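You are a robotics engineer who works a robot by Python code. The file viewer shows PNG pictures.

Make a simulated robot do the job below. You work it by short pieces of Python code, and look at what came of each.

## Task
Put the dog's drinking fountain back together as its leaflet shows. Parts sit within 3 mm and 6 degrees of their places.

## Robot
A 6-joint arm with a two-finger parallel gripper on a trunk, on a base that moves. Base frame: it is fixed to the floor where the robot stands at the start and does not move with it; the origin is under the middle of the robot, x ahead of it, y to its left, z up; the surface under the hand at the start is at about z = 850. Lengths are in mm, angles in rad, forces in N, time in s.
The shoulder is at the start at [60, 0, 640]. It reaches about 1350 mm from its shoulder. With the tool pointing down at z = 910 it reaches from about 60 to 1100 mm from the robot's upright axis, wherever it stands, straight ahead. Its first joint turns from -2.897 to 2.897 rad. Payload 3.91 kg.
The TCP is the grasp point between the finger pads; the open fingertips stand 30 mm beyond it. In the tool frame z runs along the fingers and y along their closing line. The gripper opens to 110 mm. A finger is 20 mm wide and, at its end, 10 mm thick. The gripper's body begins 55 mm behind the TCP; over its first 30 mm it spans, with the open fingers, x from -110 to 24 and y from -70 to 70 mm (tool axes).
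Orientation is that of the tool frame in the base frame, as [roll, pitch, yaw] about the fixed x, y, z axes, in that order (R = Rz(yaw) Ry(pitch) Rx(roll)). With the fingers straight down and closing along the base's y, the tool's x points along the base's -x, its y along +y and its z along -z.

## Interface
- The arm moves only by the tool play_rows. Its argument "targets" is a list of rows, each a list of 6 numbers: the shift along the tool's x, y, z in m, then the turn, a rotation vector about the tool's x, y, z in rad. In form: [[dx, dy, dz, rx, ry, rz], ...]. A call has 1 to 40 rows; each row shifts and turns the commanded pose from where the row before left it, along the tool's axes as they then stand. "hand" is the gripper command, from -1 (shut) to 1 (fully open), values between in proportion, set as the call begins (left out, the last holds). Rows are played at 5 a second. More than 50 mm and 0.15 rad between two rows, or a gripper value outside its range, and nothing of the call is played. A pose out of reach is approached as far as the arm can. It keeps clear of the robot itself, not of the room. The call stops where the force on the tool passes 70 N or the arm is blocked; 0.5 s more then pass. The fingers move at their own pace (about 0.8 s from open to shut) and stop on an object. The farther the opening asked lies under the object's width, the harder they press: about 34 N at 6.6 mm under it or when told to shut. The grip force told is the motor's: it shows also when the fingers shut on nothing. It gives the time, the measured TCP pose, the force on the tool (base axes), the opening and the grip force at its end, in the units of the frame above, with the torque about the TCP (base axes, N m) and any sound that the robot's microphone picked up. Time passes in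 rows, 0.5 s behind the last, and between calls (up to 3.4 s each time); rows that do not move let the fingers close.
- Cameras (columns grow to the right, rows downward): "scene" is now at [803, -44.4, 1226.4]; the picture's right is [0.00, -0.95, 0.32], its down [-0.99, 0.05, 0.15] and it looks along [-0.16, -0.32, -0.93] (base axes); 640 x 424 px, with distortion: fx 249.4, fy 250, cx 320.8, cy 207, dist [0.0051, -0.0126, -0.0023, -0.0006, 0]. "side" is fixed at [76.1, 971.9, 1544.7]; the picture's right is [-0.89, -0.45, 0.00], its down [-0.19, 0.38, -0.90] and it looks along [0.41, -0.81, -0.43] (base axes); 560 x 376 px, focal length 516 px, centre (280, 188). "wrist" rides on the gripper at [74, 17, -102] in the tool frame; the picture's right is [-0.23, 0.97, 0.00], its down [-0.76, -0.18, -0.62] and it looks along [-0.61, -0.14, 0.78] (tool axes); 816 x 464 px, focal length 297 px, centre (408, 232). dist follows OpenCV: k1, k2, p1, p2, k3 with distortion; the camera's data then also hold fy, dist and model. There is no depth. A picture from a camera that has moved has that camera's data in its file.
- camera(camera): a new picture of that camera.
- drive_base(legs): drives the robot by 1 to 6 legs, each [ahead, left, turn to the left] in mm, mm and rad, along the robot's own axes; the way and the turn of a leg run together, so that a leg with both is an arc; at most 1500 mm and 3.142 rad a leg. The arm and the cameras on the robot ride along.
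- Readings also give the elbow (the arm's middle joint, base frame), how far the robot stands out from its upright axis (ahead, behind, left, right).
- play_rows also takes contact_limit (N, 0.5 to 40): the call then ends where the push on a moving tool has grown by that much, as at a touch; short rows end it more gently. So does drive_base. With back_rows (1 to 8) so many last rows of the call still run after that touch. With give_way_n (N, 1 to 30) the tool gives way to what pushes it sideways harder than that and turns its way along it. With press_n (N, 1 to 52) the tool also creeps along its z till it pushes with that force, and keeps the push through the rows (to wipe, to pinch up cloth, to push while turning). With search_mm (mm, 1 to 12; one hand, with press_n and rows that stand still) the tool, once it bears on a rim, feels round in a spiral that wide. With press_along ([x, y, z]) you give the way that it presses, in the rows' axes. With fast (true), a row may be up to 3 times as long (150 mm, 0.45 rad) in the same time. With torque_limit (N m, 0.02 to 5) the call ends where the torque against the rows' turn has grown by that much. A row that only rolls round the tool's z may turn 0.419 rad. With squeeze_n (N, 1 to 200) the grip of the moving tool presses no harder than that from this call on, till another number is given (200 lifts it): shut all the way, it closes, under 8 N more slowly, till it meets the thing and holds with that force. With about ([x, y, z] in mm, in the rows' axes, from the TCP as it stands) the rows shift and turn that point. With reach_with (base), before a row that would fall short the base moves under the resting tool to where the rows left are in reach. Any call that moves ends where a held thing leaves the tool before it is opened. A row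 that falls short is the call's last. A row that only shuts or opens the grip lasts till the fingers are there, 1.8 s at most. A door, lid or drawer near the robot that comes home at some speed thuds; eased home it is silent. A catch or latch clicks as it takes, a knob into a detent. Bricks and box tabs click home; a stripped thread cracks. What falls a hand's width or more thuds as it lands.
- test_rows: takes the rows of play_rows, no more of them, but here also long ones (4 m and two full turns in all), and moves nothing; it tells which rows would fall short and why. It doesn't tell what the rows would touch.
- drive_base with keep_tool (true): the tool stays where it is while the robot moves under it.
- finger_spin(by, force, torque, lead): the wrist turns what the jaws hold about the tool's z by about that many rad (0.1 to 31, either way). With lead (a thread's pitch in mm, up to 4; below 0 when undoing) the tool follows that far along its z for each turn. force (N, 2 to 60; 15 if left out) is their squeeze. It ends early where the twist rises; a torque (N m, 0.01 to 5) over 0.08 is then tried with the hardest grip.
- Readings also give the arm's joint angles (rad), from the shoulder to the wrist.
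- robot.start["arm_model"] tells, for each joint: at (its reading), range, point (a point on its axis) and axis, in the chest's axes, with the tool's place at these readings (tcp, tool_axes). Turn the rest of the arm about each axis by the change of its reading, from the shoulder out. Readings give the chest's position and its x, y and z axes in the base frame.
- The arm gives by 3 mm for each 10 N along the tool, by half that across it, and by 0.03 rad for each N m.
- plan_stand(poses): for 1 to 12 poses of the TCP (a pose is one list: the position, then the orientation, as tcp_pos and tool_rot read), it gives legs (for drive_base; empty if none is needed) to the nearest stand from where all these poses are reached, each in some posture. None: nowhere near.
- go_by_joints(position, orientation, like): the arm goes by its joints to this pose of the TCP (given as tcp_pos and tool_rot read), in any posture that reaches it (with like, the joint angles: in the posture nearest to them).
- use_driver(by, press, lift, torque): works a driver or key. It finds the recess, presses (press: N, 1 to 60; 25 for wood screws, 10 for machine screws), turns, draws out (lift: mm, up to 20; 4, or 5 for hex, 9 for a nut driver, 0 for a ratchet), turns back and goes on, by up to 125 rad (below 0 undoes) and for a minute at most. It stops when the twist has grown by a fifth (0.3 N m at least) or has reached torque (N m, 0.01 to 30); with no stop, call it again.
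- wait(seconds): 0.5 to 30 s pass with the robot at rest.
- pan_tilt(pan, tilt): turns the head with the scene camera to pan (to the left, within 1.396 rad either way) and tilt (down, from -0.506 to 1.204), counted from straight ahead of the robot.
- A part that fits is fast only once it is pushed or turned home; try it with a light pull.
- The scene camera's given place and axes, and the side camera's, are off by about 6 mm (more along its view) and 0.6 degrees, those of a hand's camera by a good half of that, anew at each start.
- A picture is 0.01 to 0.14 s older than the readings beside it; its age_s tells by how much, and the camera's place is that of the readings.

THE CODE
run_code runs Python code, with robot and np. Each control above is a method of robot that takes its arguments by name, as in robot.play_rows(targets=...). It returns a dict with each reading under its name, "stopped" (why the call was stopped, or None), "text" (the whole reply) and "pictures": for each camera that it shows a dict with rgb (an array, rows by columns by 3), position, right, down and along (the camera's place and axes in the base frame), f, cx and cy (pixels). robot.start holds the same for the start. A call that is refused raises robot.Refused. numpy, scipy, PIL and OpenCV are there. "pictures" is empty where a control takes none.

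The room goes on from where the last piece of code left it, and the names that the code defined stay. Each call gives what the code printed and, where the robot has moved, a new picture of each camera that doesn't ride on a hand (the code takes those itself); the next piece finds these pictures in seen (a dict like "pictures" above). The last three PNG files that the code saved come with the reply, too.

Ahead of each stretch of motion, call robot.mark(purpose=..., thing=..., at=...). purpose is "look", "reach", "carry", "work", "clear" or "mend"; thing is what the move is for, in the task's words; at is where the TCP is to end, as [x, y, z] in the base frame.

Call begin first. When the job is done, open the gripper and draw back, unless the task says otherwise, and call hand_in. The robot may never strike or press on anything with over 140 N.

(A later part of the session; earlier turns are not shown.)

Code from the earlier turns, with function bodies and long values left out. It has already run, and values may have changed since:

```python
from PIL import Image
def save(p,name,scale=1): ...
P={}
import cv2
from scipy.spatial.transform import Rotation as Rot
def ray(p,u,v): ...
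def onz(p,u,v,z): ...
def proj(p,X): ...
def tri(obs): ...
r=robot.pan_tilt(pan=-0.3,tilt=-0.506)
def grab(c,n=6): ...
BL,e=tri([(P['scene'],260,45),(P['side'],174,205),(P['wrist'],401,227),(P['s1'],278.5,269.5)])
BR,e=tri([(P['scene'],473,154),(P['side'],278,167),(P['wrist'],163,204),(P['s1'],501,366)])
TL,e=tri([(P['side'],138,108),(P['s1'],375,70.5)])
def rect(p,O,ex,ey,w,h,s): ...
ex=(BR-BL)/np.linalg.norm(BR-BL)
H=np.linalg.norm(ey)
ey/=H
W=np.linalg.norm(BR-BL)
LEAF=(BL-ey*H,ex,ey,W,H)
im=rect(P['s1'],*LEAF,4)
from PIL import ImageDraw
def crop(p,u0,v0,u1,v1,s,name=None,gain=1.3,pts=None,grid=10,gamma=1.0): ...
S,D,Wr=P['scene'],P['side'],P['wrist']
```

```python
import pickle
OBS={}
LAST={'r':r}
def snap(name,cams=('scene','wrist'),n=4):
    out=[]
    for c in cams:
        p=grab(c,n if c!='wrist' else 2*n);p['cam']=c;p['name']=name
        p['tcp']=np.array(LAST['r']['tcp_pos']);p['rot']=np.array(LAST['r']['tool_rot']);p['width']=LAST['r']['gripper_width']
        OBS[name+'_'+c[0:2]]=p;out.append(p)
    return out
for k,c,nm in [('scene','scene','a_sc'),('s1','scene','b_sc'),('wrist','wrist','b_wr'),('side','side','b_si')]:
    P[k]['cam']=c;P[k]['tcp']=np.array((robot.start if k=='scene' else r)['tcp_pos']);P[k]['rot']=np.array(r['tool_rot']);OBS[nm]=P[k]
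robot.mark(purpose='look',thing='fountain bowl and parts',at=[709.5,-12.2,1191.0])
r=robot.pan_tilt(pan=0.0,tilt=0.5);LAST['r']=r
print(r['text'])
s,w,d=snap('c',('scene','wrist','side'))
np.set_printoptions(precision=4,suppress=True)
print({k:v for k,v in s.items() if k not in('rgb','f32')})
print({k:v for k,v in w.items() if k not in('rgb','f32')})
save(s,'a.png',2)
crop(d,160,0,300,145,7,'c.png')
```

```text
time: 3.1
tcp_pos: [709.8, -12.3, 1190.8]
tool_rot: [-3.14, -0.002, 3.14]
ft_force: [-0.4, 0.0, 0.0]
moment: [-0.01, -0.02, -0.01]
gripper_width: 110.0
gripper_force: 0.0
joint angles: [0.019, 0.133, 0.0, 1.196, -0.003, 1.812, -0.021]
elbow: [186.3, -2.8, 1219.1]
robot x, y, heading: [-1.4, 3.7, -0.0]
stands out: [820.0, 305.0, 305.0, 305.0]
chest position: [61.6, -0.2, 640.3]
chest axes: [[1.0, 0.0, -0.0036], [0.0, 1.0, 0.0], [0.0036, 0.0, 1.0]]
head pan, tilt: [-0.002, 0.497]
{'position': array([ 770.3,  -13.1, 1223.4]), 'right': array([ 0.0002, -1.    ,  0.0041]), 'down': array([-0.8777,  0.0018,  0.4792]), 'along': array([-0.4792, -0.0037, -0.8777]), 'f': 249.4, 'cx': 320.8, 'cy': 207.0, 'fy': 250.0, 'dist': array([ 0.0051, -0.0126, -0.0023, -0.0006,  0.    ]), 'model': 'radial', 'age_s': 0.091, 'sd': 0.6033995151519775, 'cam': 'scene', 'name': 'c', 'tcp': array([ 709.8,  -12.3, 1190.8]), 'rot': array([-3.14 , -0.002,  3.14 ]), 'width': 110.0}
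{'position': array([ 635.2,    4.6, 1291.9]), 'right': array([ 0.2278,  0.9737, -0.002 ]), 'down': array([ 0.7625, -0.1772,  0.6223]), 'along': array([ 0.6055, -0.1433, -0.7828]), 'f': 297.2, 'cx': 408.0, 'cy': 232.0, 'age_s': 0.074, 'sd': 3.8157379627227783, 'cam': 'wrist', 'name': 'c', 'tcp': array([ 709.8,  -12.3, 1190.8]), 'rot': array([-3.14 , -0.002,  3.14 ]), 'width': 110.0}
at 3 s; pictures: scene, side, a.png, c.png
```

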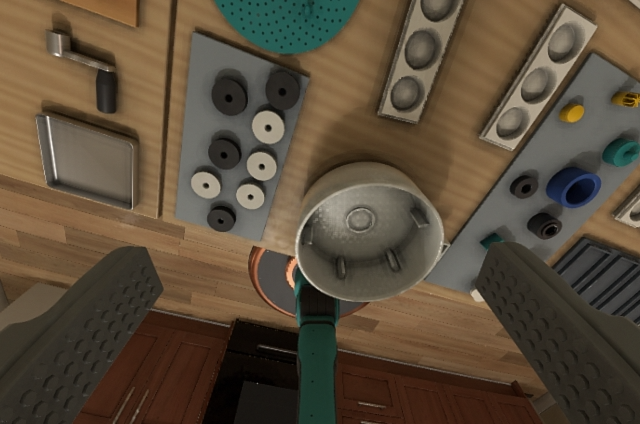

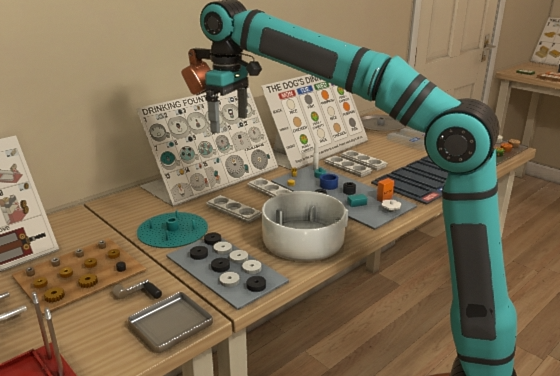

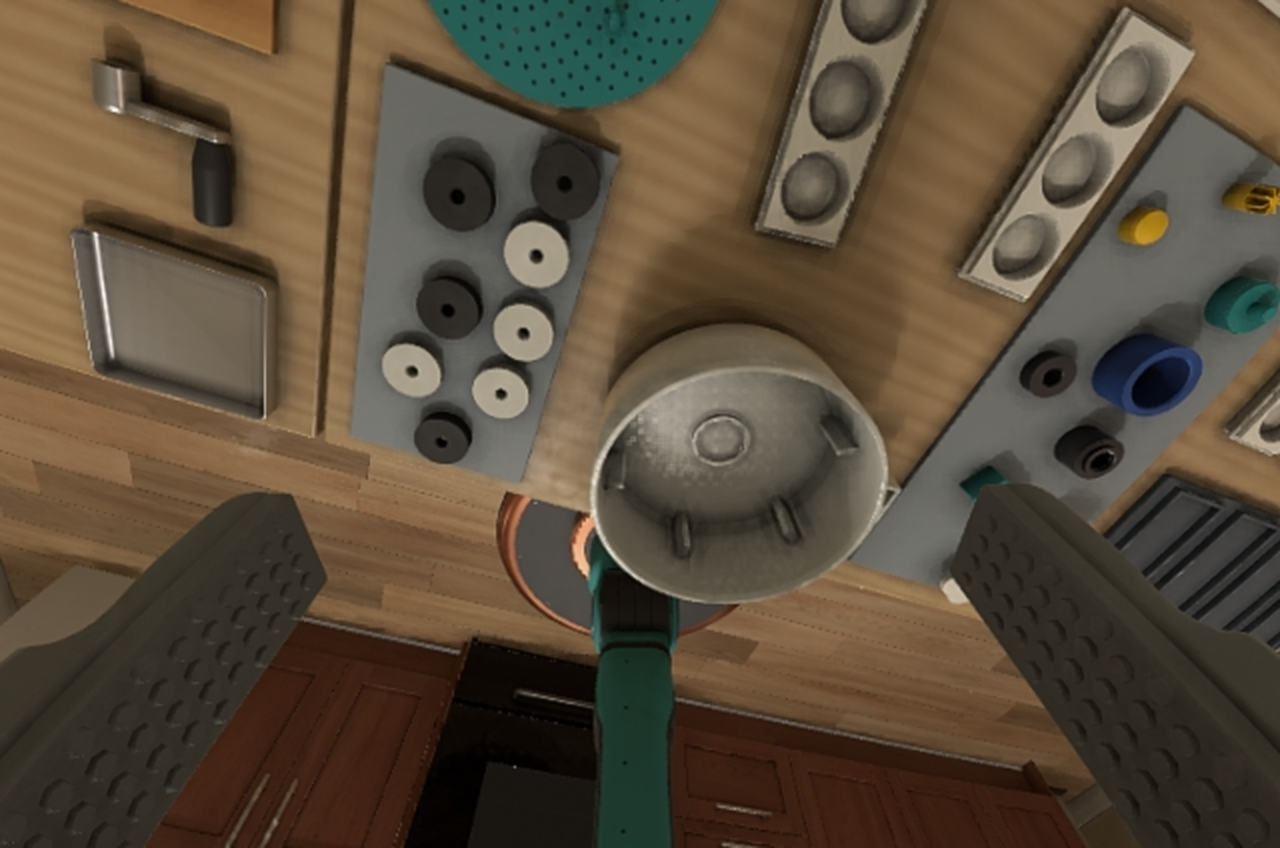

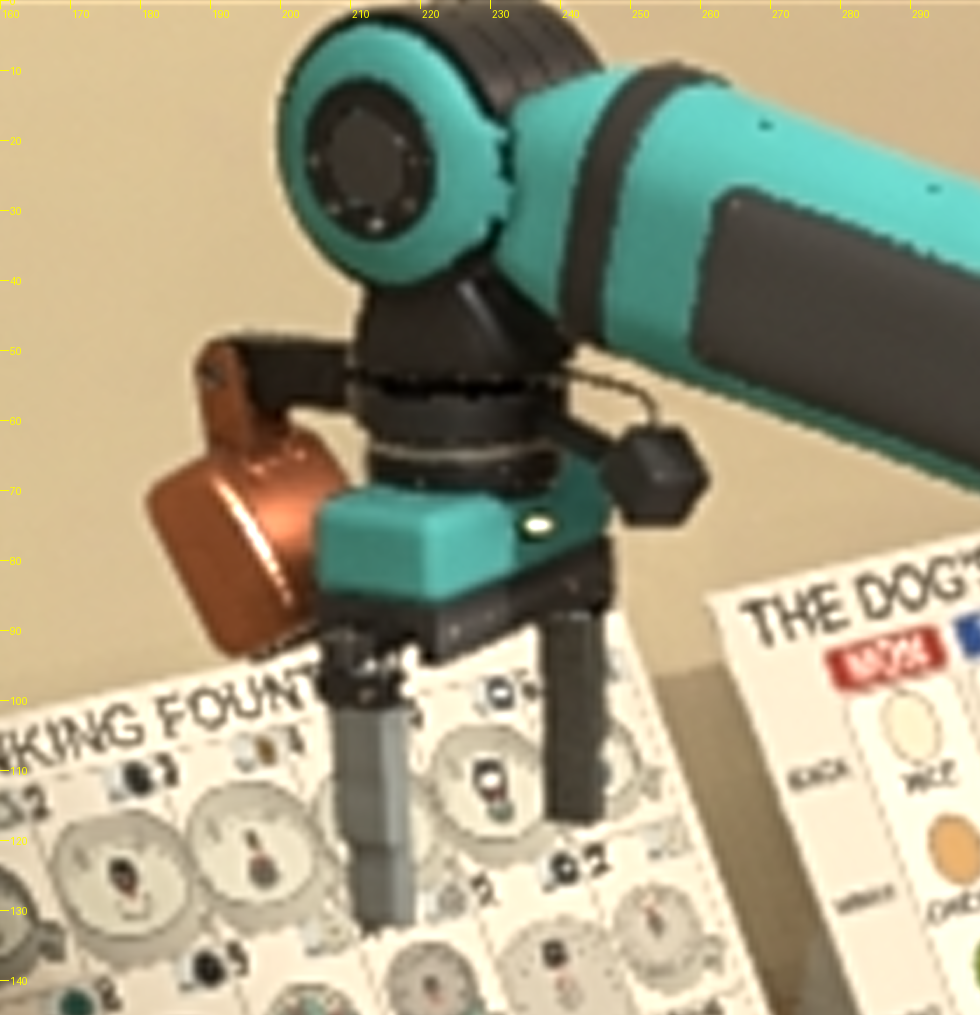

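```python
np.set_printoptions(precision=2,suppress=True)
R0=np.diag([-1.,1,-1])
def Rz(a): return Rot.from_rotvec([0,0,a]).as_matrix()
def Rof(rot): return Rot.from_euler('xyz',rot).as_matrix()
def cur():
    r=LAST['r'];return np.array(r['tcp_pos'],float),Rof(r['tool_rot'])
def yawof(R): return float(np.arctan2(-R[1,0],-R[0,0]))
def hw(w): return float(np.clip(2*w/110-1,-1,1))
def show(r):
    R=Rof(r['tool_rot'])
    print('t',r['time'],'tcp',r['tcp_pos'],'yaw %.3f'%yawof(R),'zax',np.round(R[:2,2],4).tolist(),'F',r['ft_force'],'M',r['moment'],'w',r['gripper_width'],'gf',r['gripper_force'],'stopped',r['stopped'])
    known=('time','tcp_pos','tool_rot','ft_force','moment','gripper_','joint angles','elbow','robot x','stands out','chest','head pan')
    for l in r['text'].split('\n'):
        if not l.startswith(known): print('   ',l)
def plan(p0,Rs,wps,yaw1=None,R1=None,vmax=220,acc=350,blend=40,vend=None,turn=(0,1)):
    """smooth path through wps with rounded corners; returns positions and rotations at 5 Hz"""
    pts=[np.array(p0,float)]+[np.array(w,float) for w in wps]
    dense=[pts[0]]
    for i in range(1,len(pts)):
        a,b=pts[i-1],pts[i]
        if i<len(pts)-1:
            c=pts[i+1];l1=np.linalg.norm(b-a);l2=np.linalg.norm(c-b)
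            bl=blend[i-1] if hasattr(blend,'__len__') else blend
            d1=min(bl,l1*(0.5 if i>1 else 0.9));d2=min(bl,l2*(0.5 if i<len(pts)-2 else 0.9))
            s=b+(a-b)*d1/max(l1,1e-6);e=b+(c-b)*d2/max(l2,1e-6)
            st=dense[-1]
            dense+=[st+(s-st)*t for t in np.linspace(0,1,40)[1:]]
            dense+=[(1-t)**2*s+2*t*(1-t)*b+t*t*e for t in np.linspace(0,1,30)[1:]]
        else:
            st=dense[-1];dense+=[st+(b-st)*t for t in np.linspace(0,1,60)[1:]]
    dense=np.array(dense);ds=np.linalg.norm(np.diff(dense,axis=0),axis=1);s=np.r_[0,np.cumsum(ds)];L=s[-1]
    if R1 is None: R1=Rz(yawof(Rs) if yaw1 is None else yaw1)@R0
    rv=Rot.from_matrix(R1@Rs.T).as_rotvec();ang=np.linalg.norm(rv)
    ss=np.linspace(0,L,400)
    v=np.minimum(vmax,np.minimum(np.sqrt(2*acc*ss+100),np.sqrt(2*acc*0.7*(L-ss)+64)))
    if vend is not None: v=np.minimum(v,np.sqrt(vend[0]**2+2*acc*np.maximum(0,L-ss-vend[1])))
    t=np.r_[0,np.cumsum(np.diff(ss)/(0.5*(v[1:]+v[:-1])))]
    n=max(1,int(np.ceil(t[-1]/0.2)))
    while True:
        si=np.interp(np.linspace(0,t[-1],n+1),t,ss) if L>1e-6 else np.zeros(n+1)
        u=np.clip((np.linspace(0,1,n+1)-turn[0])/(turn[1]-turn[0]),0,1);u=0.5*u+0.5*u*u*(3-2*u)
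        if np.max(np.diff(u))*ang<0.145: break
        n+=1
    Ps=np.stack([np.interp(si,s,dense[:,k]) for k in range(3)],1)
    return Ps,[Rot.from_rotvec(rv*x).as_matrix()@Rs for x in u]
def torows(Ps,Rs):
    return [list(map(float,np.r_[Rs[i].T@(Ps[i+1]-Ps[i])/1000,Rot.from_matrix(Rs[i].T@Rs[i+1]).as_rotvec()])) for i in range(len(Ps)-1)]
def play(rows,**kw):
    r=robot.play_rows(targets=rows,**kw);LAST['r']=r;show(r);return r
def go(wps,yaw=None,w=None,R1=None,vmax=220,blend=40,vend=None,turn=(0,1),pre=0,post=0,**kw):
    p0,Rs=cur();Ps,Rr=plan(p0,Rs,wps,yaw,R1,vmax,blend=blend,vend=vend,turn=turn)
    rows=[[0.]*6]*pre+torows(Ps,Rr)+[[0.]*6]*post
    if w is not None: kw['hand']=hw(w)
    r=play(rows,**kw);print('   rows',len(rows),'miss',np.array(r['tcp_pos'])-Ps[-1]);return r
def boxpts(lo,hi,step=6):
    g=[np.linspace(lo[k],hi[k],max(2,int((hi[k]-lo[k])/step)+1)) for k in range(3)]
    X=np.stack(np.meshgrid(*g,indexing='ij'),-1).reshape(-1,3)
    m=np.zeros(len(X),int)
    for k in range(3): m+=(X[:,k]==g[k][0])|(X[:,k]==g[k][-1])
    return X,m
def camR(p): return np.stack([p['right'],p['down'],p['along']],1).astype(float)
X,m=boxpts([-33,-22,-62],[33,22,-5],3)
ims=[]
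for sc,si in (('c_sc','c_si'),('b_sc','b_si')):
    q=OBS[sc];ims.append(crop(OBS[si],160,30,260,140,7,pts=proj(OBS[si],X[m>=2]@camR(q).T+q['position'])))
def cat(ims,name,cols=None):
    cols=cols or len(ims);w=max(i.width for i in ims);h=max(i.height for i in ims)
    o=Image.new('RGB',(w*cols,h*((len(ims)+cols-1)//cols)))
    for k,i in enumerate(ims): o.paste(i,(w*(k%cols),h*(k//cols)))
    o.save(name)
cat(ims,'c.png')
robot.mark(purpose='reach',thing='black pump',at=[535,-401,965])
go([[560,-360,1030],[535,-401,965]],yaw=-0.55,w=58,blend=80)
s,w=snap('pump_h')
save(s,'a.png',2);save(w,'b.png',2)
```

```text
t 7.3 tcp [534.2, -402.3, 965.4] yaw -0.543 zax [0.0036, 0.002] F [0.0, 0.9, -0.2] M [0.02, -0.01, 0.0] w 58.2 gf 0.1 stopped None
    joints allow a turn about the tool's z of: [3.142, -2.793]
   rows 15 miss [-0.8 -1.3  0.4]
at 7 s; pictures: scene, side, c.png, a.png, b.png
```

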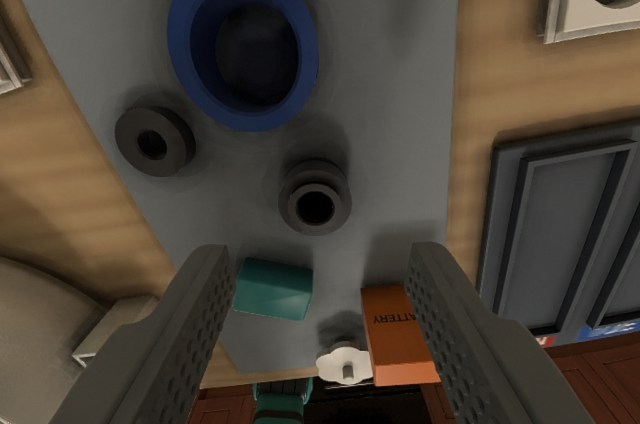

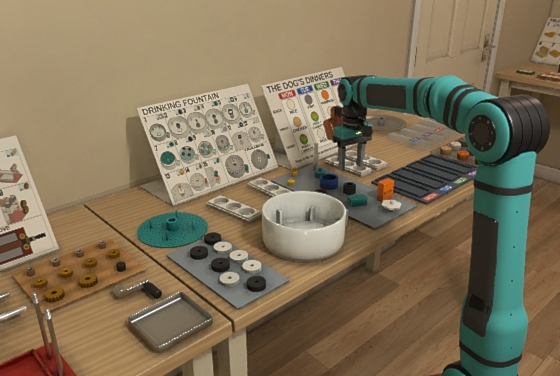

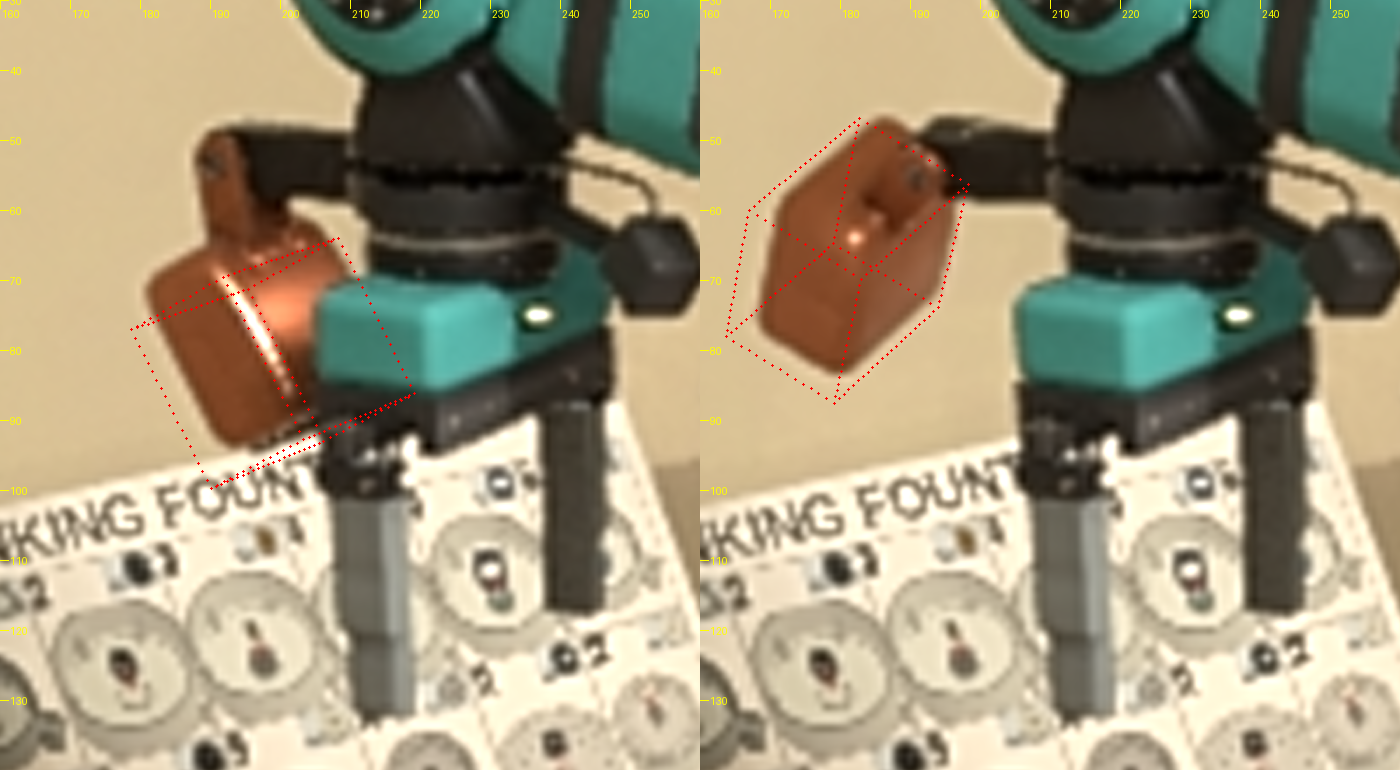

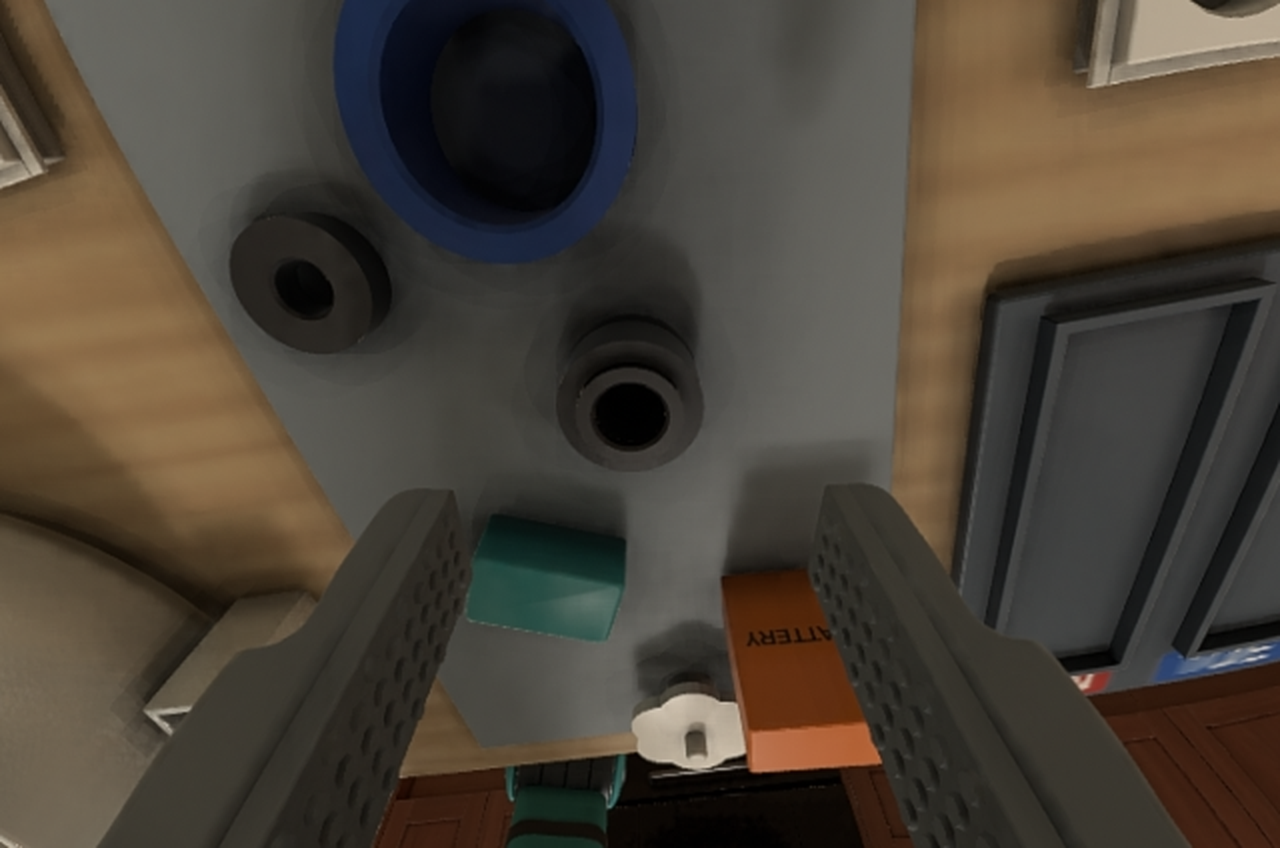

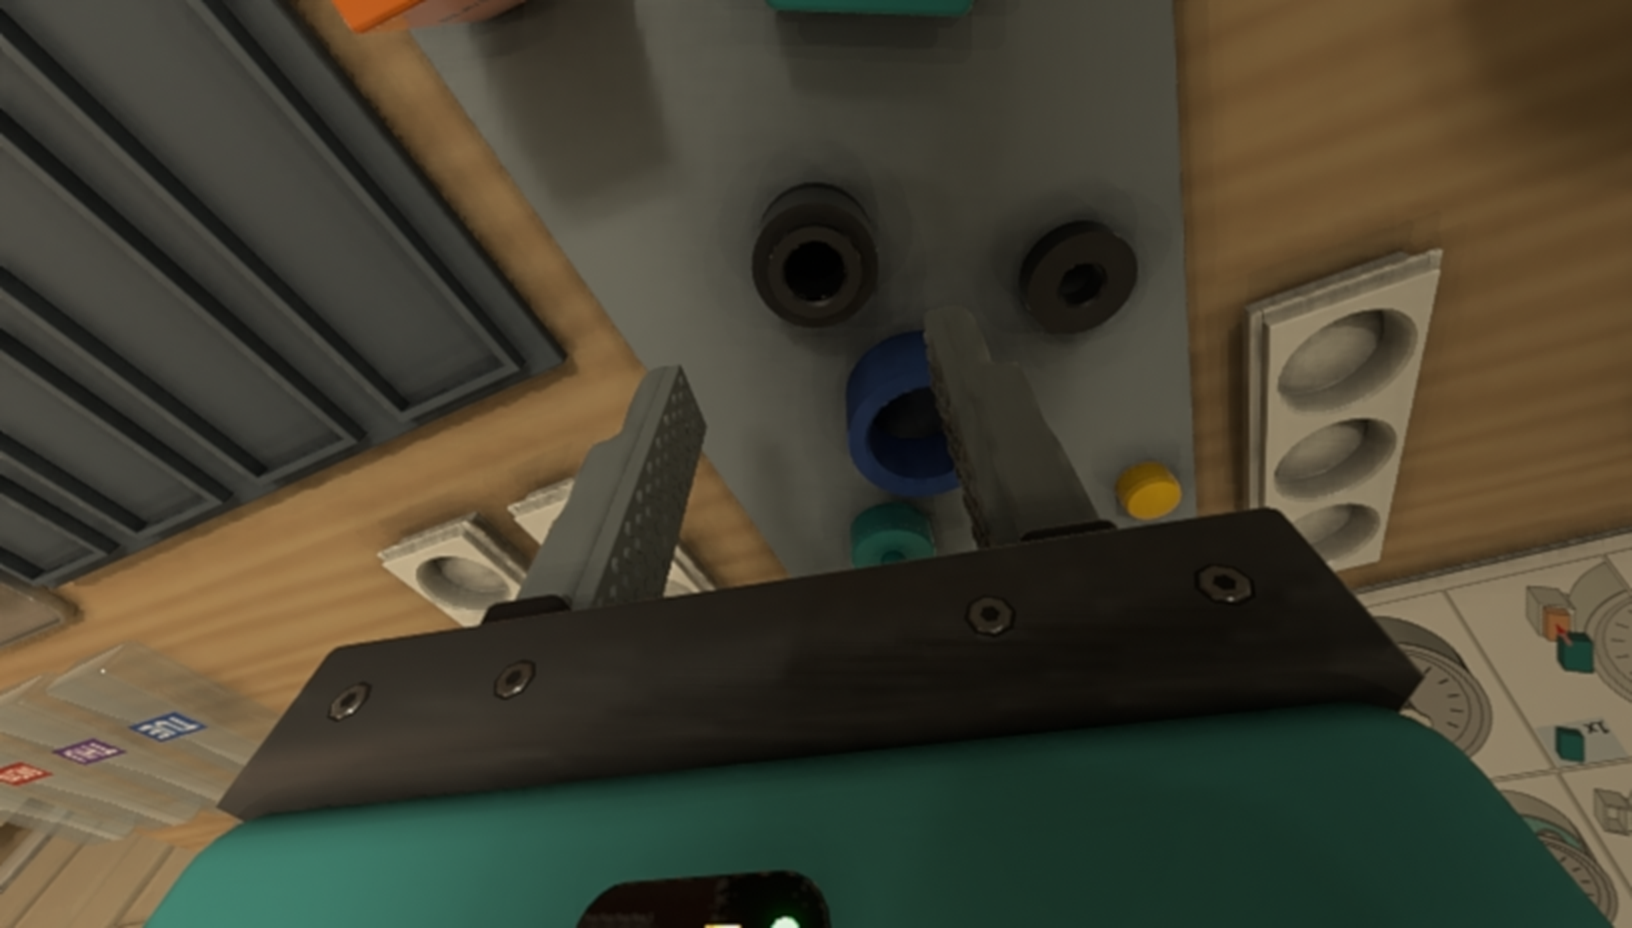

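```python
from scipy.optimize import least_squares
from scipy.ndimage import map_coordinates, gaussian_filter
CAL={'scene':np.zeros(6),'wrist':np.zeros(6),'side':np.zeros(6)}
ADJ={}
def corr(p,cal=None,adj=None):
    d=(cal or CAL)[p['cam']];Rc=camR(p)
    U,_,Vt=np.linalg.svd(Rc);Rc=U@Vt
    Rn=Rc@Rot.from_rotvec(d[3:]/1000).as_matrix();pos=np.array(p['position'])+Rc@d[:3]
    if adj is not None:
        Ra=Rot.from_rotvec(adj[3:]/1000).as_matrix();pos=p['tcp']+Ra@(pos-p['tcp'])+adj[:3];Rn=Ra@Rn
    q=dict(p);q['position']=pos;q['right'],q['down'],q['along']=Rn[:,0],Rn[:,1],Rn[:,2]
    q['cx']=p['cx']-0.5;q['cy']=p['cy']-0.5
    return q
def C(name): return corr(OBS[name],None,ADJ.get(name.rsplit('_',1)[0]) if OBS[name]['cam']!='side' else None)
def und(p,uv):
    uv=np.asarray(uv,float).reshape(-1,2);f=p['f'];fy=p.get('fy',f)
    if 'dist' in p:
        K=np.array([[f,0,p['cx']],[0,fy,p['cy']],[0,0,1.]]);return cv2.undistortPoints(uv[:,None],K,np.array(p['dist'],float))[:,0]
    return (uv-[p['cx'],p['cy']])/f
def circ(c,th): return np.stack([c[0]+c[3]*np.cos(th),c[1]+c[3]*np.sin(th),np.full(len(th),c[2])],1)
def gimg(p):
    o=OBS.get(p.get('name','')+'_'+p['cam'][:2],p)
    if 'g' not in p:
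        a=p.get('f32',p['rgb']).astype(np.float32);return gaussian_filter(np.sqrt(a+4)*16,(0.5,0.5,0))
    return p['g']
def edges(p,X,T,rng=2.5,thr=2.5,sign=0):
    """X points, T tangents -> subpixel edge pixels"""
    g=gimg(p);uv=proj(p,X);t=proj(p,X+0.05*T)-uv;t/=np.linalg.norm(t,axis=1,keepdims=True);n=np.stack([t[:,1],-t[:,0]],1)
    s=np.arange(-rng-1,rng+1.01,0.25);Q=uv[:,None]+s[None,:,None]*n[:,None]
    pr=0
    for o in(-0.7,0,0.7):
        Qo=Q+o*t[:,None];pr=pr+np.stack([map_coordinates(g[...,k],[Qo[...,1],Qo[...,0]],order=1,mode='nearest') for k in range(3)],-1)/3
    d=(pr[:,4:]-pr[:,:-4]);G=np.linalg.norm(d,axis=-1)/np.sqrt(3);ss=s[2:-2]
    if sign: G=G*(np.sign(d.sum(-1))==sign)
    i=np.argmax(G[:,1:-1]*np.exp(-0.5*(ss[1:-1]/(rng*1.0))**2),1)+1;k=np.arange(len(X))
    for _ in range(3):
        i=np.clip(i+(G[k,i+1]>G[k,i]).astype(int)-(G[k,i-1]>G[k,i]).astype(int),1,G.shape[1]-2)
    a,b,c=G[k,i-1],G[k,i],G[k,i+1];den=a-2*b+c;off=np.where(den<-1e-6,0.5*(a-c)/np.minimum(den,-1e-6),0)
    so=ss[i]+0.25*np.clip(off,-1,1);h,w=g.shape[:2];E=uv+so[:,None]*n
    ok=(b>thr)&(b>=a)&(b>=c)&(E[:,0]>2)&(E[:,0]<w-3)&(E[:,1]>2)&(E[:,1]<h-3)&((X-p['position'])@p['along']>5)
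    return E,ok,b
def cedges(p,c,rng=2.5,thr=2.5,n=None,arc=None,sign=0):
    if n is None:
        uv=proj(p,circ(c,np.linspace(0,2*np.pi,20)));n=int(np.clip(np.linalg.norm(np.diff(uv,axis=0),axis=1).sum()/2,12,70))
    th=np.linspace(0,2*np.pi,n,endpoint=False)
    if arc is not None:
        a0=np.arctan2(p['position'][1]-c[1],p['position'][0]-c[0]);dd=np.abs((th-a0+np.pi)%(2*np.pi)-np.pi)
        th=th[dd<arc] if arc>0 else th[dd>-arc]
    E,ok,b=edges(p,circ(c,th),np.stack([-np.sin(th),np.cos(th),0*th],1),rng,thr,sign)
    return E[ok]
def cres(p,c,xy):
    d=np.c_[xy,np.ones(len(xy))]@camR(p).T;o=p['position'];t=(c[2]-o[2])/d[:,2];X=o+d*t[:,None]
    v=X[:,:2]-c[:2];rr=np.linalg.norm(v,axis=1);u=v/rr[:,None]
    Rc=camR(p);gx=t*(u@Rc[:2,0]-(u*d[:,:2]).sum(1)*Rc[2,0]/d[:,2]);gy=t*(u@Rc[:2,1]-(u*d[:,:2]).sum(1)*Rc[2,1]/d[:,2])
    return (rr-c[3])/np.hypot(gx,gy)*p['f']
def over(p,cs,name=None,s=None,pad=14,gain=1.6,gamma=0.75,extra=None,size=640,n=36):
    th=np.linspace(0,2*np.pi,n,endpoint=False);pts=np.concatenate([proj(p,circ(c,th)) for c in cs]+([proj(p,extra)] if extra is not None else []))
    lo=np.maximum(pts.min(0)-pad,0);hi=np.minimum(pts.max(0)+pad,p['rgb'].shape[1::-1])
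    s=s or size/max(hi-lo)
    return crop(p,lo[0],lo[1],hi[0],hi[1],s,name,gain,pts,10 if s>4 else 20,gamma)
for k,p in OBS.items(): p['g']=gimg(p)
# rough start by hand-picked points
pts={
 'pump':[('a_sc',438.3,307),('c_sc',551,229.5),('pump_h_sc',315,207),('pump_h_wr',407,135),('b_si',349.3,183.3)],
 'ring':[('a_sc',409.5,273.5),('c_sc',525.5,188),('pump_h_sc',151.5,144),('pump_h_wr',541,141),('b_wr',125,40)],
 'cap':[('a_sc',425.5,213),('b_si',290.5,180.7),('b_wr',173.5,134.5),('c_sc',575.5,112),('pump_h_wr',575.5,248)],
 'hub':[('a_sc',170,98),('b_si',172,220),('b_wr',455,184.5),('b_sc',187.5,324.5)],
 'w1':[('a_sc',156,247.3),('b_wr',463,45),('c_sc',268,127.5),('b_si',222.5,246.5)],
 'k1':[('a_sc',173,212),('b_wr',449,90),('c_sc',282,91.5),('b_si',212.5,236.5)],
 'k2':[('a_sc',107,221),('b_wr',504,70.5),('c_sc',228.5,98),('b_si',198.5,250)],
 'w3':[('a_sc',66.5,323.5),('c_sc',206,185.5),('b_si',229.5,277)],
 'k4':[('a_sc',85.5,368),('c_sc',220.5,220.5),('b_si',256.5,281.5)],
 'm2a':[('a_sc',69,159),('b_si',166.5,256),('b_wr',527,119),('c_sc',193.5,31.5)],
 'matc1':[('a_sc',424,172),('b_si',270.5,180),('b_wr',207,175),('c_sc',592.5,52.5)],
 'BL':[('a_sc',260,45),('b_si',174,205),('b_wr',401,227),('b_sc',278.5,269.5)],
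 'BR':[('a_sc',473,154),('b_si',278,167),('b_wr',163,204),('b_sc',501,366)],
 'matc3':[('a_sc',426,387),('b_si',416.3,205)],
 'matc2':[('a_sc',349,385),('b_si',374.5,228),('pump_h_sc',241,372.5)],
}
names=list(pts);X0=np.array([tri([(C(o),u,v) for o,u,v in pts[n]])[0] for n in names])
sig={'scene':[3,3,5,6,6,6],'side':[3,3,5,6,6,6],'wrist':[1.7,1.7,3,3.5,3.5,3.5]}
def f(x):
    cal={c:x[6*i:6*i+6] for i,c in enumerate(CAL)};X=x[18:].reshape(-1,3);res=[cal[c]/sig[c] for c in cal]
    cs={k:corr(p,cal) for k,p in OBS.items()}
    for n,Xn in zip(names,X):
        for o,u,v in pts[n]: res.append((proj(cs[o],Xn)-[u,v])/0.5)
    return np.concatenate(res)
so=least_squares(f,np.r_[np.zeros(18),X0.ravel()],loss='soft_l1')
for i,c in enumerate(CAL): CAL[c]=so.x[6*i:6*i+6]
print(CAL,np.std(so.fun))
PT={}
for n in names:
    X,e=tri([(C(o),u,v) for o,u,v in pts[n]]);PT[n]=X;print(n,X,np.array(e).ravel())
```

```text
{'scene': array([ 2.72,  3.72,  1.02,  1.78, -5.67, 10.56]), 'wrist': array([ 1.37, -0.62,  2.77, -1.99, -5.36, -5.18]), 'side': array([-0.16, -1.26,  0.27,  0.85,  0.54,  2.02])} 0.69975910945666
pump [ 530.65 -398.13  883.81] [ 0.9  0.5  0.3  0.6 -0.8 -0.9  1.3  1.  -0.   0.8]
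ring [ 600.9  -339.39  867.71] [ 0.3  0.4  0.3 -0.2  0.3  0.1 -0.  -0.4  1.   0.3]
cap [ 713.49 -365.95  868.67] [ 0.  -0.1  0.   0.6 -1.   0.4 -0.1  0.3  1.3  0.9]
hub [878.6   20.71 879.6 ] [-0.3 -0.2  0.1 -0.  -0.5 -0.1 -0.4 -0.3]
w1 [697.75  56.3  866.83] [ 0.1 -0.   0.  -0.  -0.2 -0.1  0.  -0. ]
k1 [743.01  32.2  870.71] [-0.2 -0.1 -0.1 -0.1  0.  -0.1  0.  -0. ]
k2 [736.45 102.47 871.37] [-0.2  0.3 -0.1  0.5 -0.2 -0.3  0.3  0.1]
w3 [612.37 161.61 868.65] [ 0.4  0.  -0.2  0.  -0.1  0. ]
k4 [548.91 151.35 870.14] [ 0.3 -0.4  0.   0.4 -0.2  0. ]
m2a [809.91 137.16 853.73] [ 0.6 -0.2 -0.2 -0.2  0.2 -0.7 -0.1 -0.2]
matc1 [ 785.52 -367.16  857.95] [ 0.2  0.2  0.   0.1  0.3  0.2  0.1 -0.1]
BL [958.51 -87.77 856.54] [-0.3 -0.2 -0.4 -0.1 -1.  -0.1 -0.5  0.3]
BR [ 818.28 -483.95  853.55] [-0.2 -0.2 -0.1 -0.1 -0.5 -0.4 -0.  -0.1]
matc3 [ 325.5  -407.15  855.68] [-0.2 -0.2  0.1 -0.2]
matc2 [ 393.97 -222.09  856.49] [-0.8 -0.6  0.1 -0.5  0.8  0.2]
at 7 s; pictures: none, as the robot has not moved
```

```python
def fitc(c0,views,rngs=(3,2,1.2),fix=(),arc=None,thr=2.5,verbose=True,sign=0):
    c=np.array(c0,float);ps=[C(v) if isinstance(v,str) else v for v in views];free=[i for i in range(4) if i not in fix]
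    for rng in rngs:
        E=[cedges(p,c,rng,thr,arc=arc,sign=sign) for p in ps];XY=[und(p,e) if len(e) else None for p,e in zip(ps,E)]
        def f(x):
            cc=c.copy();cc[free]=x
            return np.concatenate([cres(p,cc,xy) for p,xy in zip(ps,XY) if xy is not None]+[(x-np.array(c0)[free])*0.02])
        so=least_squares(f,c[free],loss='cauchy',f_scale=0.35);c[free]=so.x
    if verbose: print(c,[(len(xy),round(float(np.median(np.abs(cres(p,c,xy)))),2)) for p,xy in zip(ps,XY) if xy is not None])
    return c
CI={}
far=['a_sc','c_sc','b_wr']
near=['pump_h_sc','pump_h_wr']
def add(n,c0,views,**k):
    print(n,end=' ');CI[n]=[fitc(c0,views,**k),views,k.get('arc')]
add('pump_hole',[530.65,-398.1,883.8,8.2],near)
add('pump_boss',[530.65,-398.1,883.8,11.7],near)
add('pump_top',[530.65,-398.1,879,17.5],near,arc=-1.3)
add('pump_bot',[530.65,-398.1,856,17.5],near,arc=1.2)
add('ring_top',[600.9,-339.4,867.7,15.8],near+['b_wr','a_sc'],arc=-1.3)
add('ring_hole',[600.9,-339.4,867.7,7],near+['b_wr','a_sc','c_sc'])
add('sl_in',[602,-409,886,20.5],near+far)
add('sl_out',[602,-409,886,27],near+far)
add('cap',[713.5,-366,868.7,11],['pump_h_wr']+far)
for n,uv in dict(w1=(156,247.3),w2=(147.5,290),w3=(66.5,323.5),w4=(131,328.7)).items():
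    X=onz(C('a_sc'),*uv,867.5);add(n,[*X,23],far if n=='w1' else far[:2])
add('hub_in',[878.6,20.7,879.6,8.5],['a_sc','b_sc','b_wr'])
add('hub_out',[878.6,20.7,879.6,15],['a_sc','b_sc','b_wr'])
add('tray',[878.6,20.7,856,97],['a_sc','b_sc','b_wr','c_sc','b_si'],rngs=(5,3,1.5))
add('rim_out',[543,-82,942,106],['a_sc','c_sc','b_wr','b_si'],rngs=(5,3,1.5))
ims=[over(C(v),[CI[n][0] for n in ns],size=520) for v,ns in [('pump_h_sc',['pump_hole','pump_boss','pump_top','pump_bot']),('pump_h_wr',['pump_hole','pump_boss','pump_top','pump_bot']),('pump_h_sc',['ring_top','ring_hole','sl_in','sl_out']),('pump_h_wr',['ring_top','ring_hole','sl_in','sl_out']),('a_sc',['tray','hub_in','hub_out']),('c_sc',['rim_out'])]]
cat(ims,'a.png',3)
```

```text
pump_hole [ 529.96 -398.23  884.32    9.48] [(51, 0.33), (47, 0.4)]
pump_boss [ 530.2  -398.14  886.28   10.2 ] [(56, 0.16), (35, 0.3)]
pump_top [ 529.78 -398.37  885.61   14.57] [(17, 0.42), (41, 0.12)]
pump_bot [ 529.32 -397.78  863.27   20.12] [(26, 0.29), (26, 0.14)]
ring_top [ 601.41 -340.36  868.24   18.14] [(18, 0.95), (39, 0.17), (30, 0.19), (14, 0.15)]
ring_hole [ 600.81 -339.76  868.2     7.43] [(39, 0.18), (31, 0.39), (18, 0.43), (12, 0.41), (14, 0.2)]
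sl_in [ 602.95 -409.66  886.8    21.23] [(29, 0.38), (30, 0.59), (31, 0.27), (42, 0.26), (54, 0.67)]
sl_out [ 603.15 -411.34  886.62   29.27] [(48, 0.16), (35, 0.56), (42, 0.23), (58, 0.42), (64, 0.4)]
cap [ 712.43 -365.47  869.79   10.89] [(27, 0.39), (17, 0.08), (25, 0.14), (19, 0.37)]
w1 [698.4   55.7  869.55  22.22] [(57, 0.12), (51, 0.11), (62, 0.16)]
w2 [642.08  72.27 867.7   22.19] [(56, 0.08), (45, 0.13)]
w3 [613.85 161.08 870.56  22.01] [(60, 0.08), (43, 0.07)]
w4 [593.31  95.92 869.79  22.04] [(55, 0.09), (41, 0.08)]
hub_in [879.13  20.79 881.04   9.62] [(28, 0.13), (26, 0.09), (18, 0.32)]
hub_out [879.74  20.76 879.79  16.09] [(46, 0.15), (45, 0.1), (30, 0.08)]
tray [879.9   21.24 852.33  94.28] [(70, 0.14), (70, 0.15), (69, 0.36), (25, 0.12), (70, 0.36)]
rim_out [543.78 -82.37 945.93 103.59] [(50, 0.22), (68, 0.23), (16, 0.71), (70, 0.38)]
at 7 s; pictures: a.png
```

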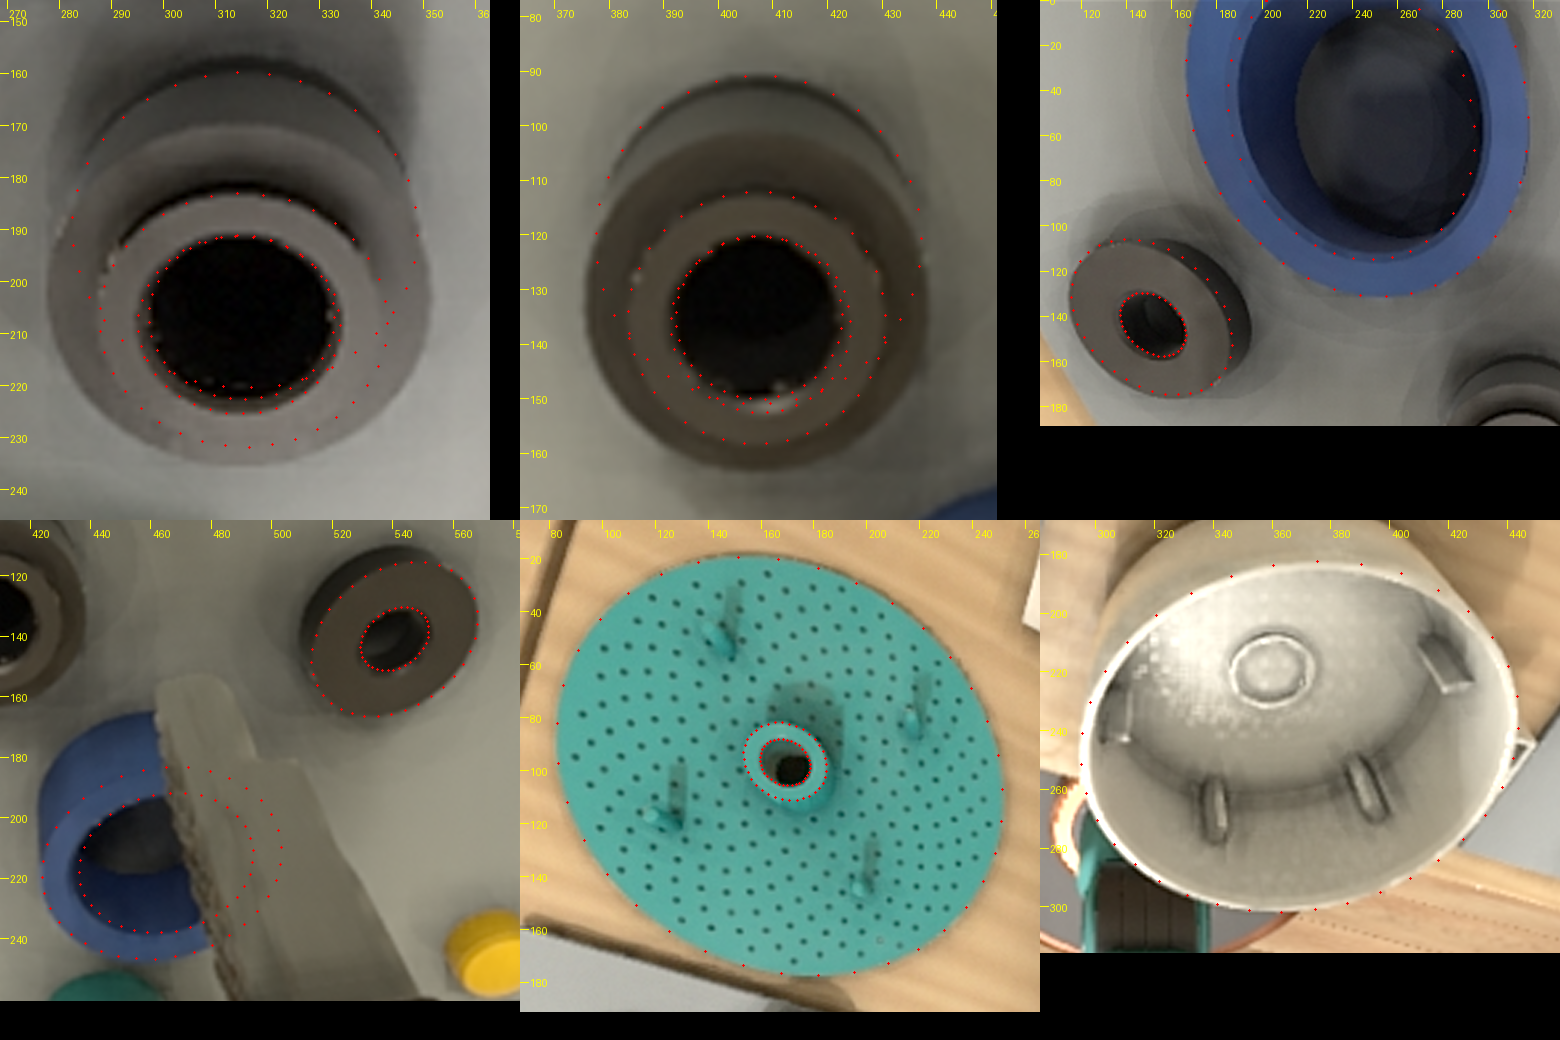

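```python
add('pump_hole',[530,-398.2,885,9.5],near,rngs=(1.5,1.2))
add('pump_boss',[530,-398.2,885.6,14.5],near,rngs=(1.5,1.2))
add('pump_top',[530,-398.2,880,21],near,rngs=(3,2,1.2))
CI.pop('pump_bot')
def bundle(iters=(1.5,1.2),sigpose=(0.25,0.7),verbose=True,extra=None,wedge=0.45):
    global ADJ
    for rng in iters:
        ns=list(CI);data=[]
        for i,n in enumerate(ns):
            c,views,arc=CI[n]
            for v in views:
                p=C(v);E=cedges(p,c,rng,3,arc=arc)
                if len(E)>5: data.append((i,v,und(p,E)))
        used=sorted({v for _,v,_ in data}|{o for n in pts for o,_,_ in pts[n]});poses=sorted({v.rsplit('_',1)[0] for v in used if OBS[v]['cam']!='side'})
        pn=list(pts)
        x0=np.r_[np.concatenate(list(CAL.values())),np.concatenate([ADJ.get(k,np.zeros(6)) for k in poses]),np.concatenate([CI[n][0] for n in ns]),np.concatenate([PT[n] for n in pn])]
        o1=18+6*len(poses);o2=o1+4*len(ns);sp=np.r_[[sigpose[0]]*3,[sigpose[1]]*3]
        def rob(r): return np.sign(r)*np.sqrt(2*np.log1p(r*r/2))
        def f(x):
            cal={c:x[6*i:6*i+6] for i,c in enumerate(CAL)};adj={k:x[18+6*i:24+6*i] for i,k in enumerate(poses)}
            cs={v:corr(OBS[v],cal,adj.get(v.rsplit('_',1)[0]) if OBS[v]['cam']!='side' else None) for v in used}
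            res=[cal[c]/sig[c] for c in cal]+[a/sp for a in adj.values()]
            for i,v,xy in data: res.append(rob(cres(cs[v],x[o1+4*i:o1+4*i+4],xy)/0.25)*min(1,np.sqrt(12/len(xy)))*wedge*2)
            for i,n in enumerate(pn):
                for o,u,v in pts[n]: res.append(rob((proj(cs[o],x[o2+3*i:o2+3*i+3])-[u,v])/0.6))
            if extra: res+=extra(cal,{n:x[o1+4*i:o1+4*i+4] for i,n in enumerate(ns)})
            return np.concatenate(res)
        so=least_squares(f,x0,method='lm',max_nfev=len(x0)*25);x=so.x
        for i,c in enumerate(CAL): CAL[c]=x[6*i:6*i+6]
        for i,k in enumerate(poses): ADJ[k]=x[18+6*i:24+6*i]
        for i,n in enumerate(ns): CI[n][0]=x[o1+4*i:o1+4*i+4]
        for i,n in enumerate(pn): PT[n]=x[o2+3*i:o2+3*i+3]
    cov=np.linalg.pinv(so.jac.T@so.jac);sd=np.sqrt(np.diag(cov))
    if verbose:
        for i,c in enumerate(CAL): print(c,CAL[c],'+-',sd[6*i:6*i+6])
        for k in poses: print(k,ADJ[k])
        for i,n in enumerate(ns): print(n,CI[n][0],[(v,round(float(np.median(np.abs(cres(C(v),CI[n][0],xy)))),2)) for j,v,xy in data if j==i])
import time;t=time.time();bundle();print(time.time()-t)
def fing(p,w=None):
    w=p['width'] if w is None else w;L=[]
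    for s in(1,-1):
        for x in(-10,10): L+=[[x,s*w/2,z] for z in np.arange(-20,30.1,2.5)]
        L+=[[x,s*w/2,30] for x in np.arange(-10,10.1,2.5)]
        for x in(-10,10): L+=[[x,s*(w/2+y),30] for y in np.arange(0,10.1,2.5)]
    return np.array(L)@Rof(p['rot']).T+p['tcp']
ims=[]
for v,box in [('pump_h_sc',(150,225,490,385)),('pump_h_wr',(250,140,590,300))]:
    p=C(v);ims.append(crop(p,*box,4.5,None,1.8,proj(p,fing(p)),20,0.75))
cat(ims,'a.png',1)
```

```text
pump_hole [ 529.89 -398.33  884.41    9.51] [(50, 0.4), (47, 0.3)]
pump_boss [ 529.94 -398.35  885.79   14.46] [(47, 0.41), (70, 0.22)]
pump_top [ 530.1  -398.27  881.73   19.99] [(66, 0.24), (69, 0.3)]
scene [ 2.37  4.52  1.05  2.24 -2.36 12.77] +- [0.81 0.68 0.5  1.27 0.96 0.76]
wrist [ 2.2  -0.94  2.24 -1.83 -8.43 -4.04] +- [0.88 0.57 0.57 1.46 0.68 0.98]
side [-2.01 -1.98  2.67  0.28  2.18  0.31] +- [2.21 2.33 2.44 1.7  1.67 1.99]
a [ 0.04  0.13  0.03 -0.17  0.17 -0.36]
b [-0.22 -0.22  0.   -0.34 -0.11 -0.03]
c [ 0.11  0.14 -0.02  0.29 -0.39 -0.2 ]
pump_h [ 0.05 -0.05 -0.02  0.07  0.19  0.5 ]
pump_hole [ 529.54 -397.87  884.72    9.47] [('pump_h_sc', 0.16), ('pump_h_wr', 0.2)]
pump_boss [ 529.64 -397.87  886.     14.37] [('pump_h_sc', 0.12), ('pump_h_wr', 0.11)]
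pump_top [ 529.68 -397.9   882.09   19.92] [('pump_h_sc', 0.12), ('pump_h_wr', 0.13)]
ring_top [ 600.17 -340.04  869.93   18.  ] [('pump_h_sc', 0.06), ('pump_h_wr', 0.14), ('b_wr', 0.08), ('a_sc', 0.14)]
ring_hole [ 600.04 -340.21  869.29    7.19] [('pump_h_sc', 0.36), ('pump_h_wr', 0.3), ('b_wr', 0.24), ('a_sc', 0.22), ('c_sc', 0.31)]
sl_in [ 601.85 -409.81  888.23   21.  ] [('pump_h_sc', 0.28), ('pump_h_wr', 0.48), ('a_sc', 0.19), ('c_sc', 0.22), ('b_wr', 0.26)]
sl_out [ 602.21 -411.31  888.14   28.87] [('pump_h_sc', 0.12), ('pump_h_wr', 0.12), ('a_sc', 0.09), ('c_sc', 0.14), ('b_wr', 0.08)]
cap [ 711.55 -366.2   871.2    11.06] [('pump_h_wr', 0.09), ('a_sc', 0.06), ('c_sc', 0.08), ('b_wr', 0.22)]
w1 [697.87  55.4  868.12  22.28] [('a_sc', 0.13), ('c_sc', 0.09), ('b_wr', 0.2)]
w2 [641.39  71.92 866.24  22.24] [('a_sc', 0.09), ('c_sc', 0.09)]
w3 [612.55 161.78 867.43  22.13] [('a_sc', 0.08), ('c_sc', 0.08)]
w4 [592.27  95.86 867.81  22.11] [('a_sc', 0.08), ('c_sc', 0.1)]
hub_in [878.99  20.   879.9    9.61] [('a_sc', 0.15), ('b_sc', 0.12), ('b_wr', 0.37)]
hub_out [879.61  19.97 878.69  16.11] [('a_sc', 0.14), ('b_sc', 0.11), ('b_wr', 0.09)]
tray [879.77  20.25 851.41  94.37] [('a_sc', 0.12), ('b_sc', 0.15), ('b_wr', 0.35), ('c_sc', 0.07), ('b_si', 0.3)]
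rim_out [543.34 -82.55 946.22 103.51] [('a_sc', 0.21), ('c_sc', 0.17), ('b_wr', 0.21), ('b_si', 0.36)]
33.20092010498047
at 7 s; pictures: a.png
```

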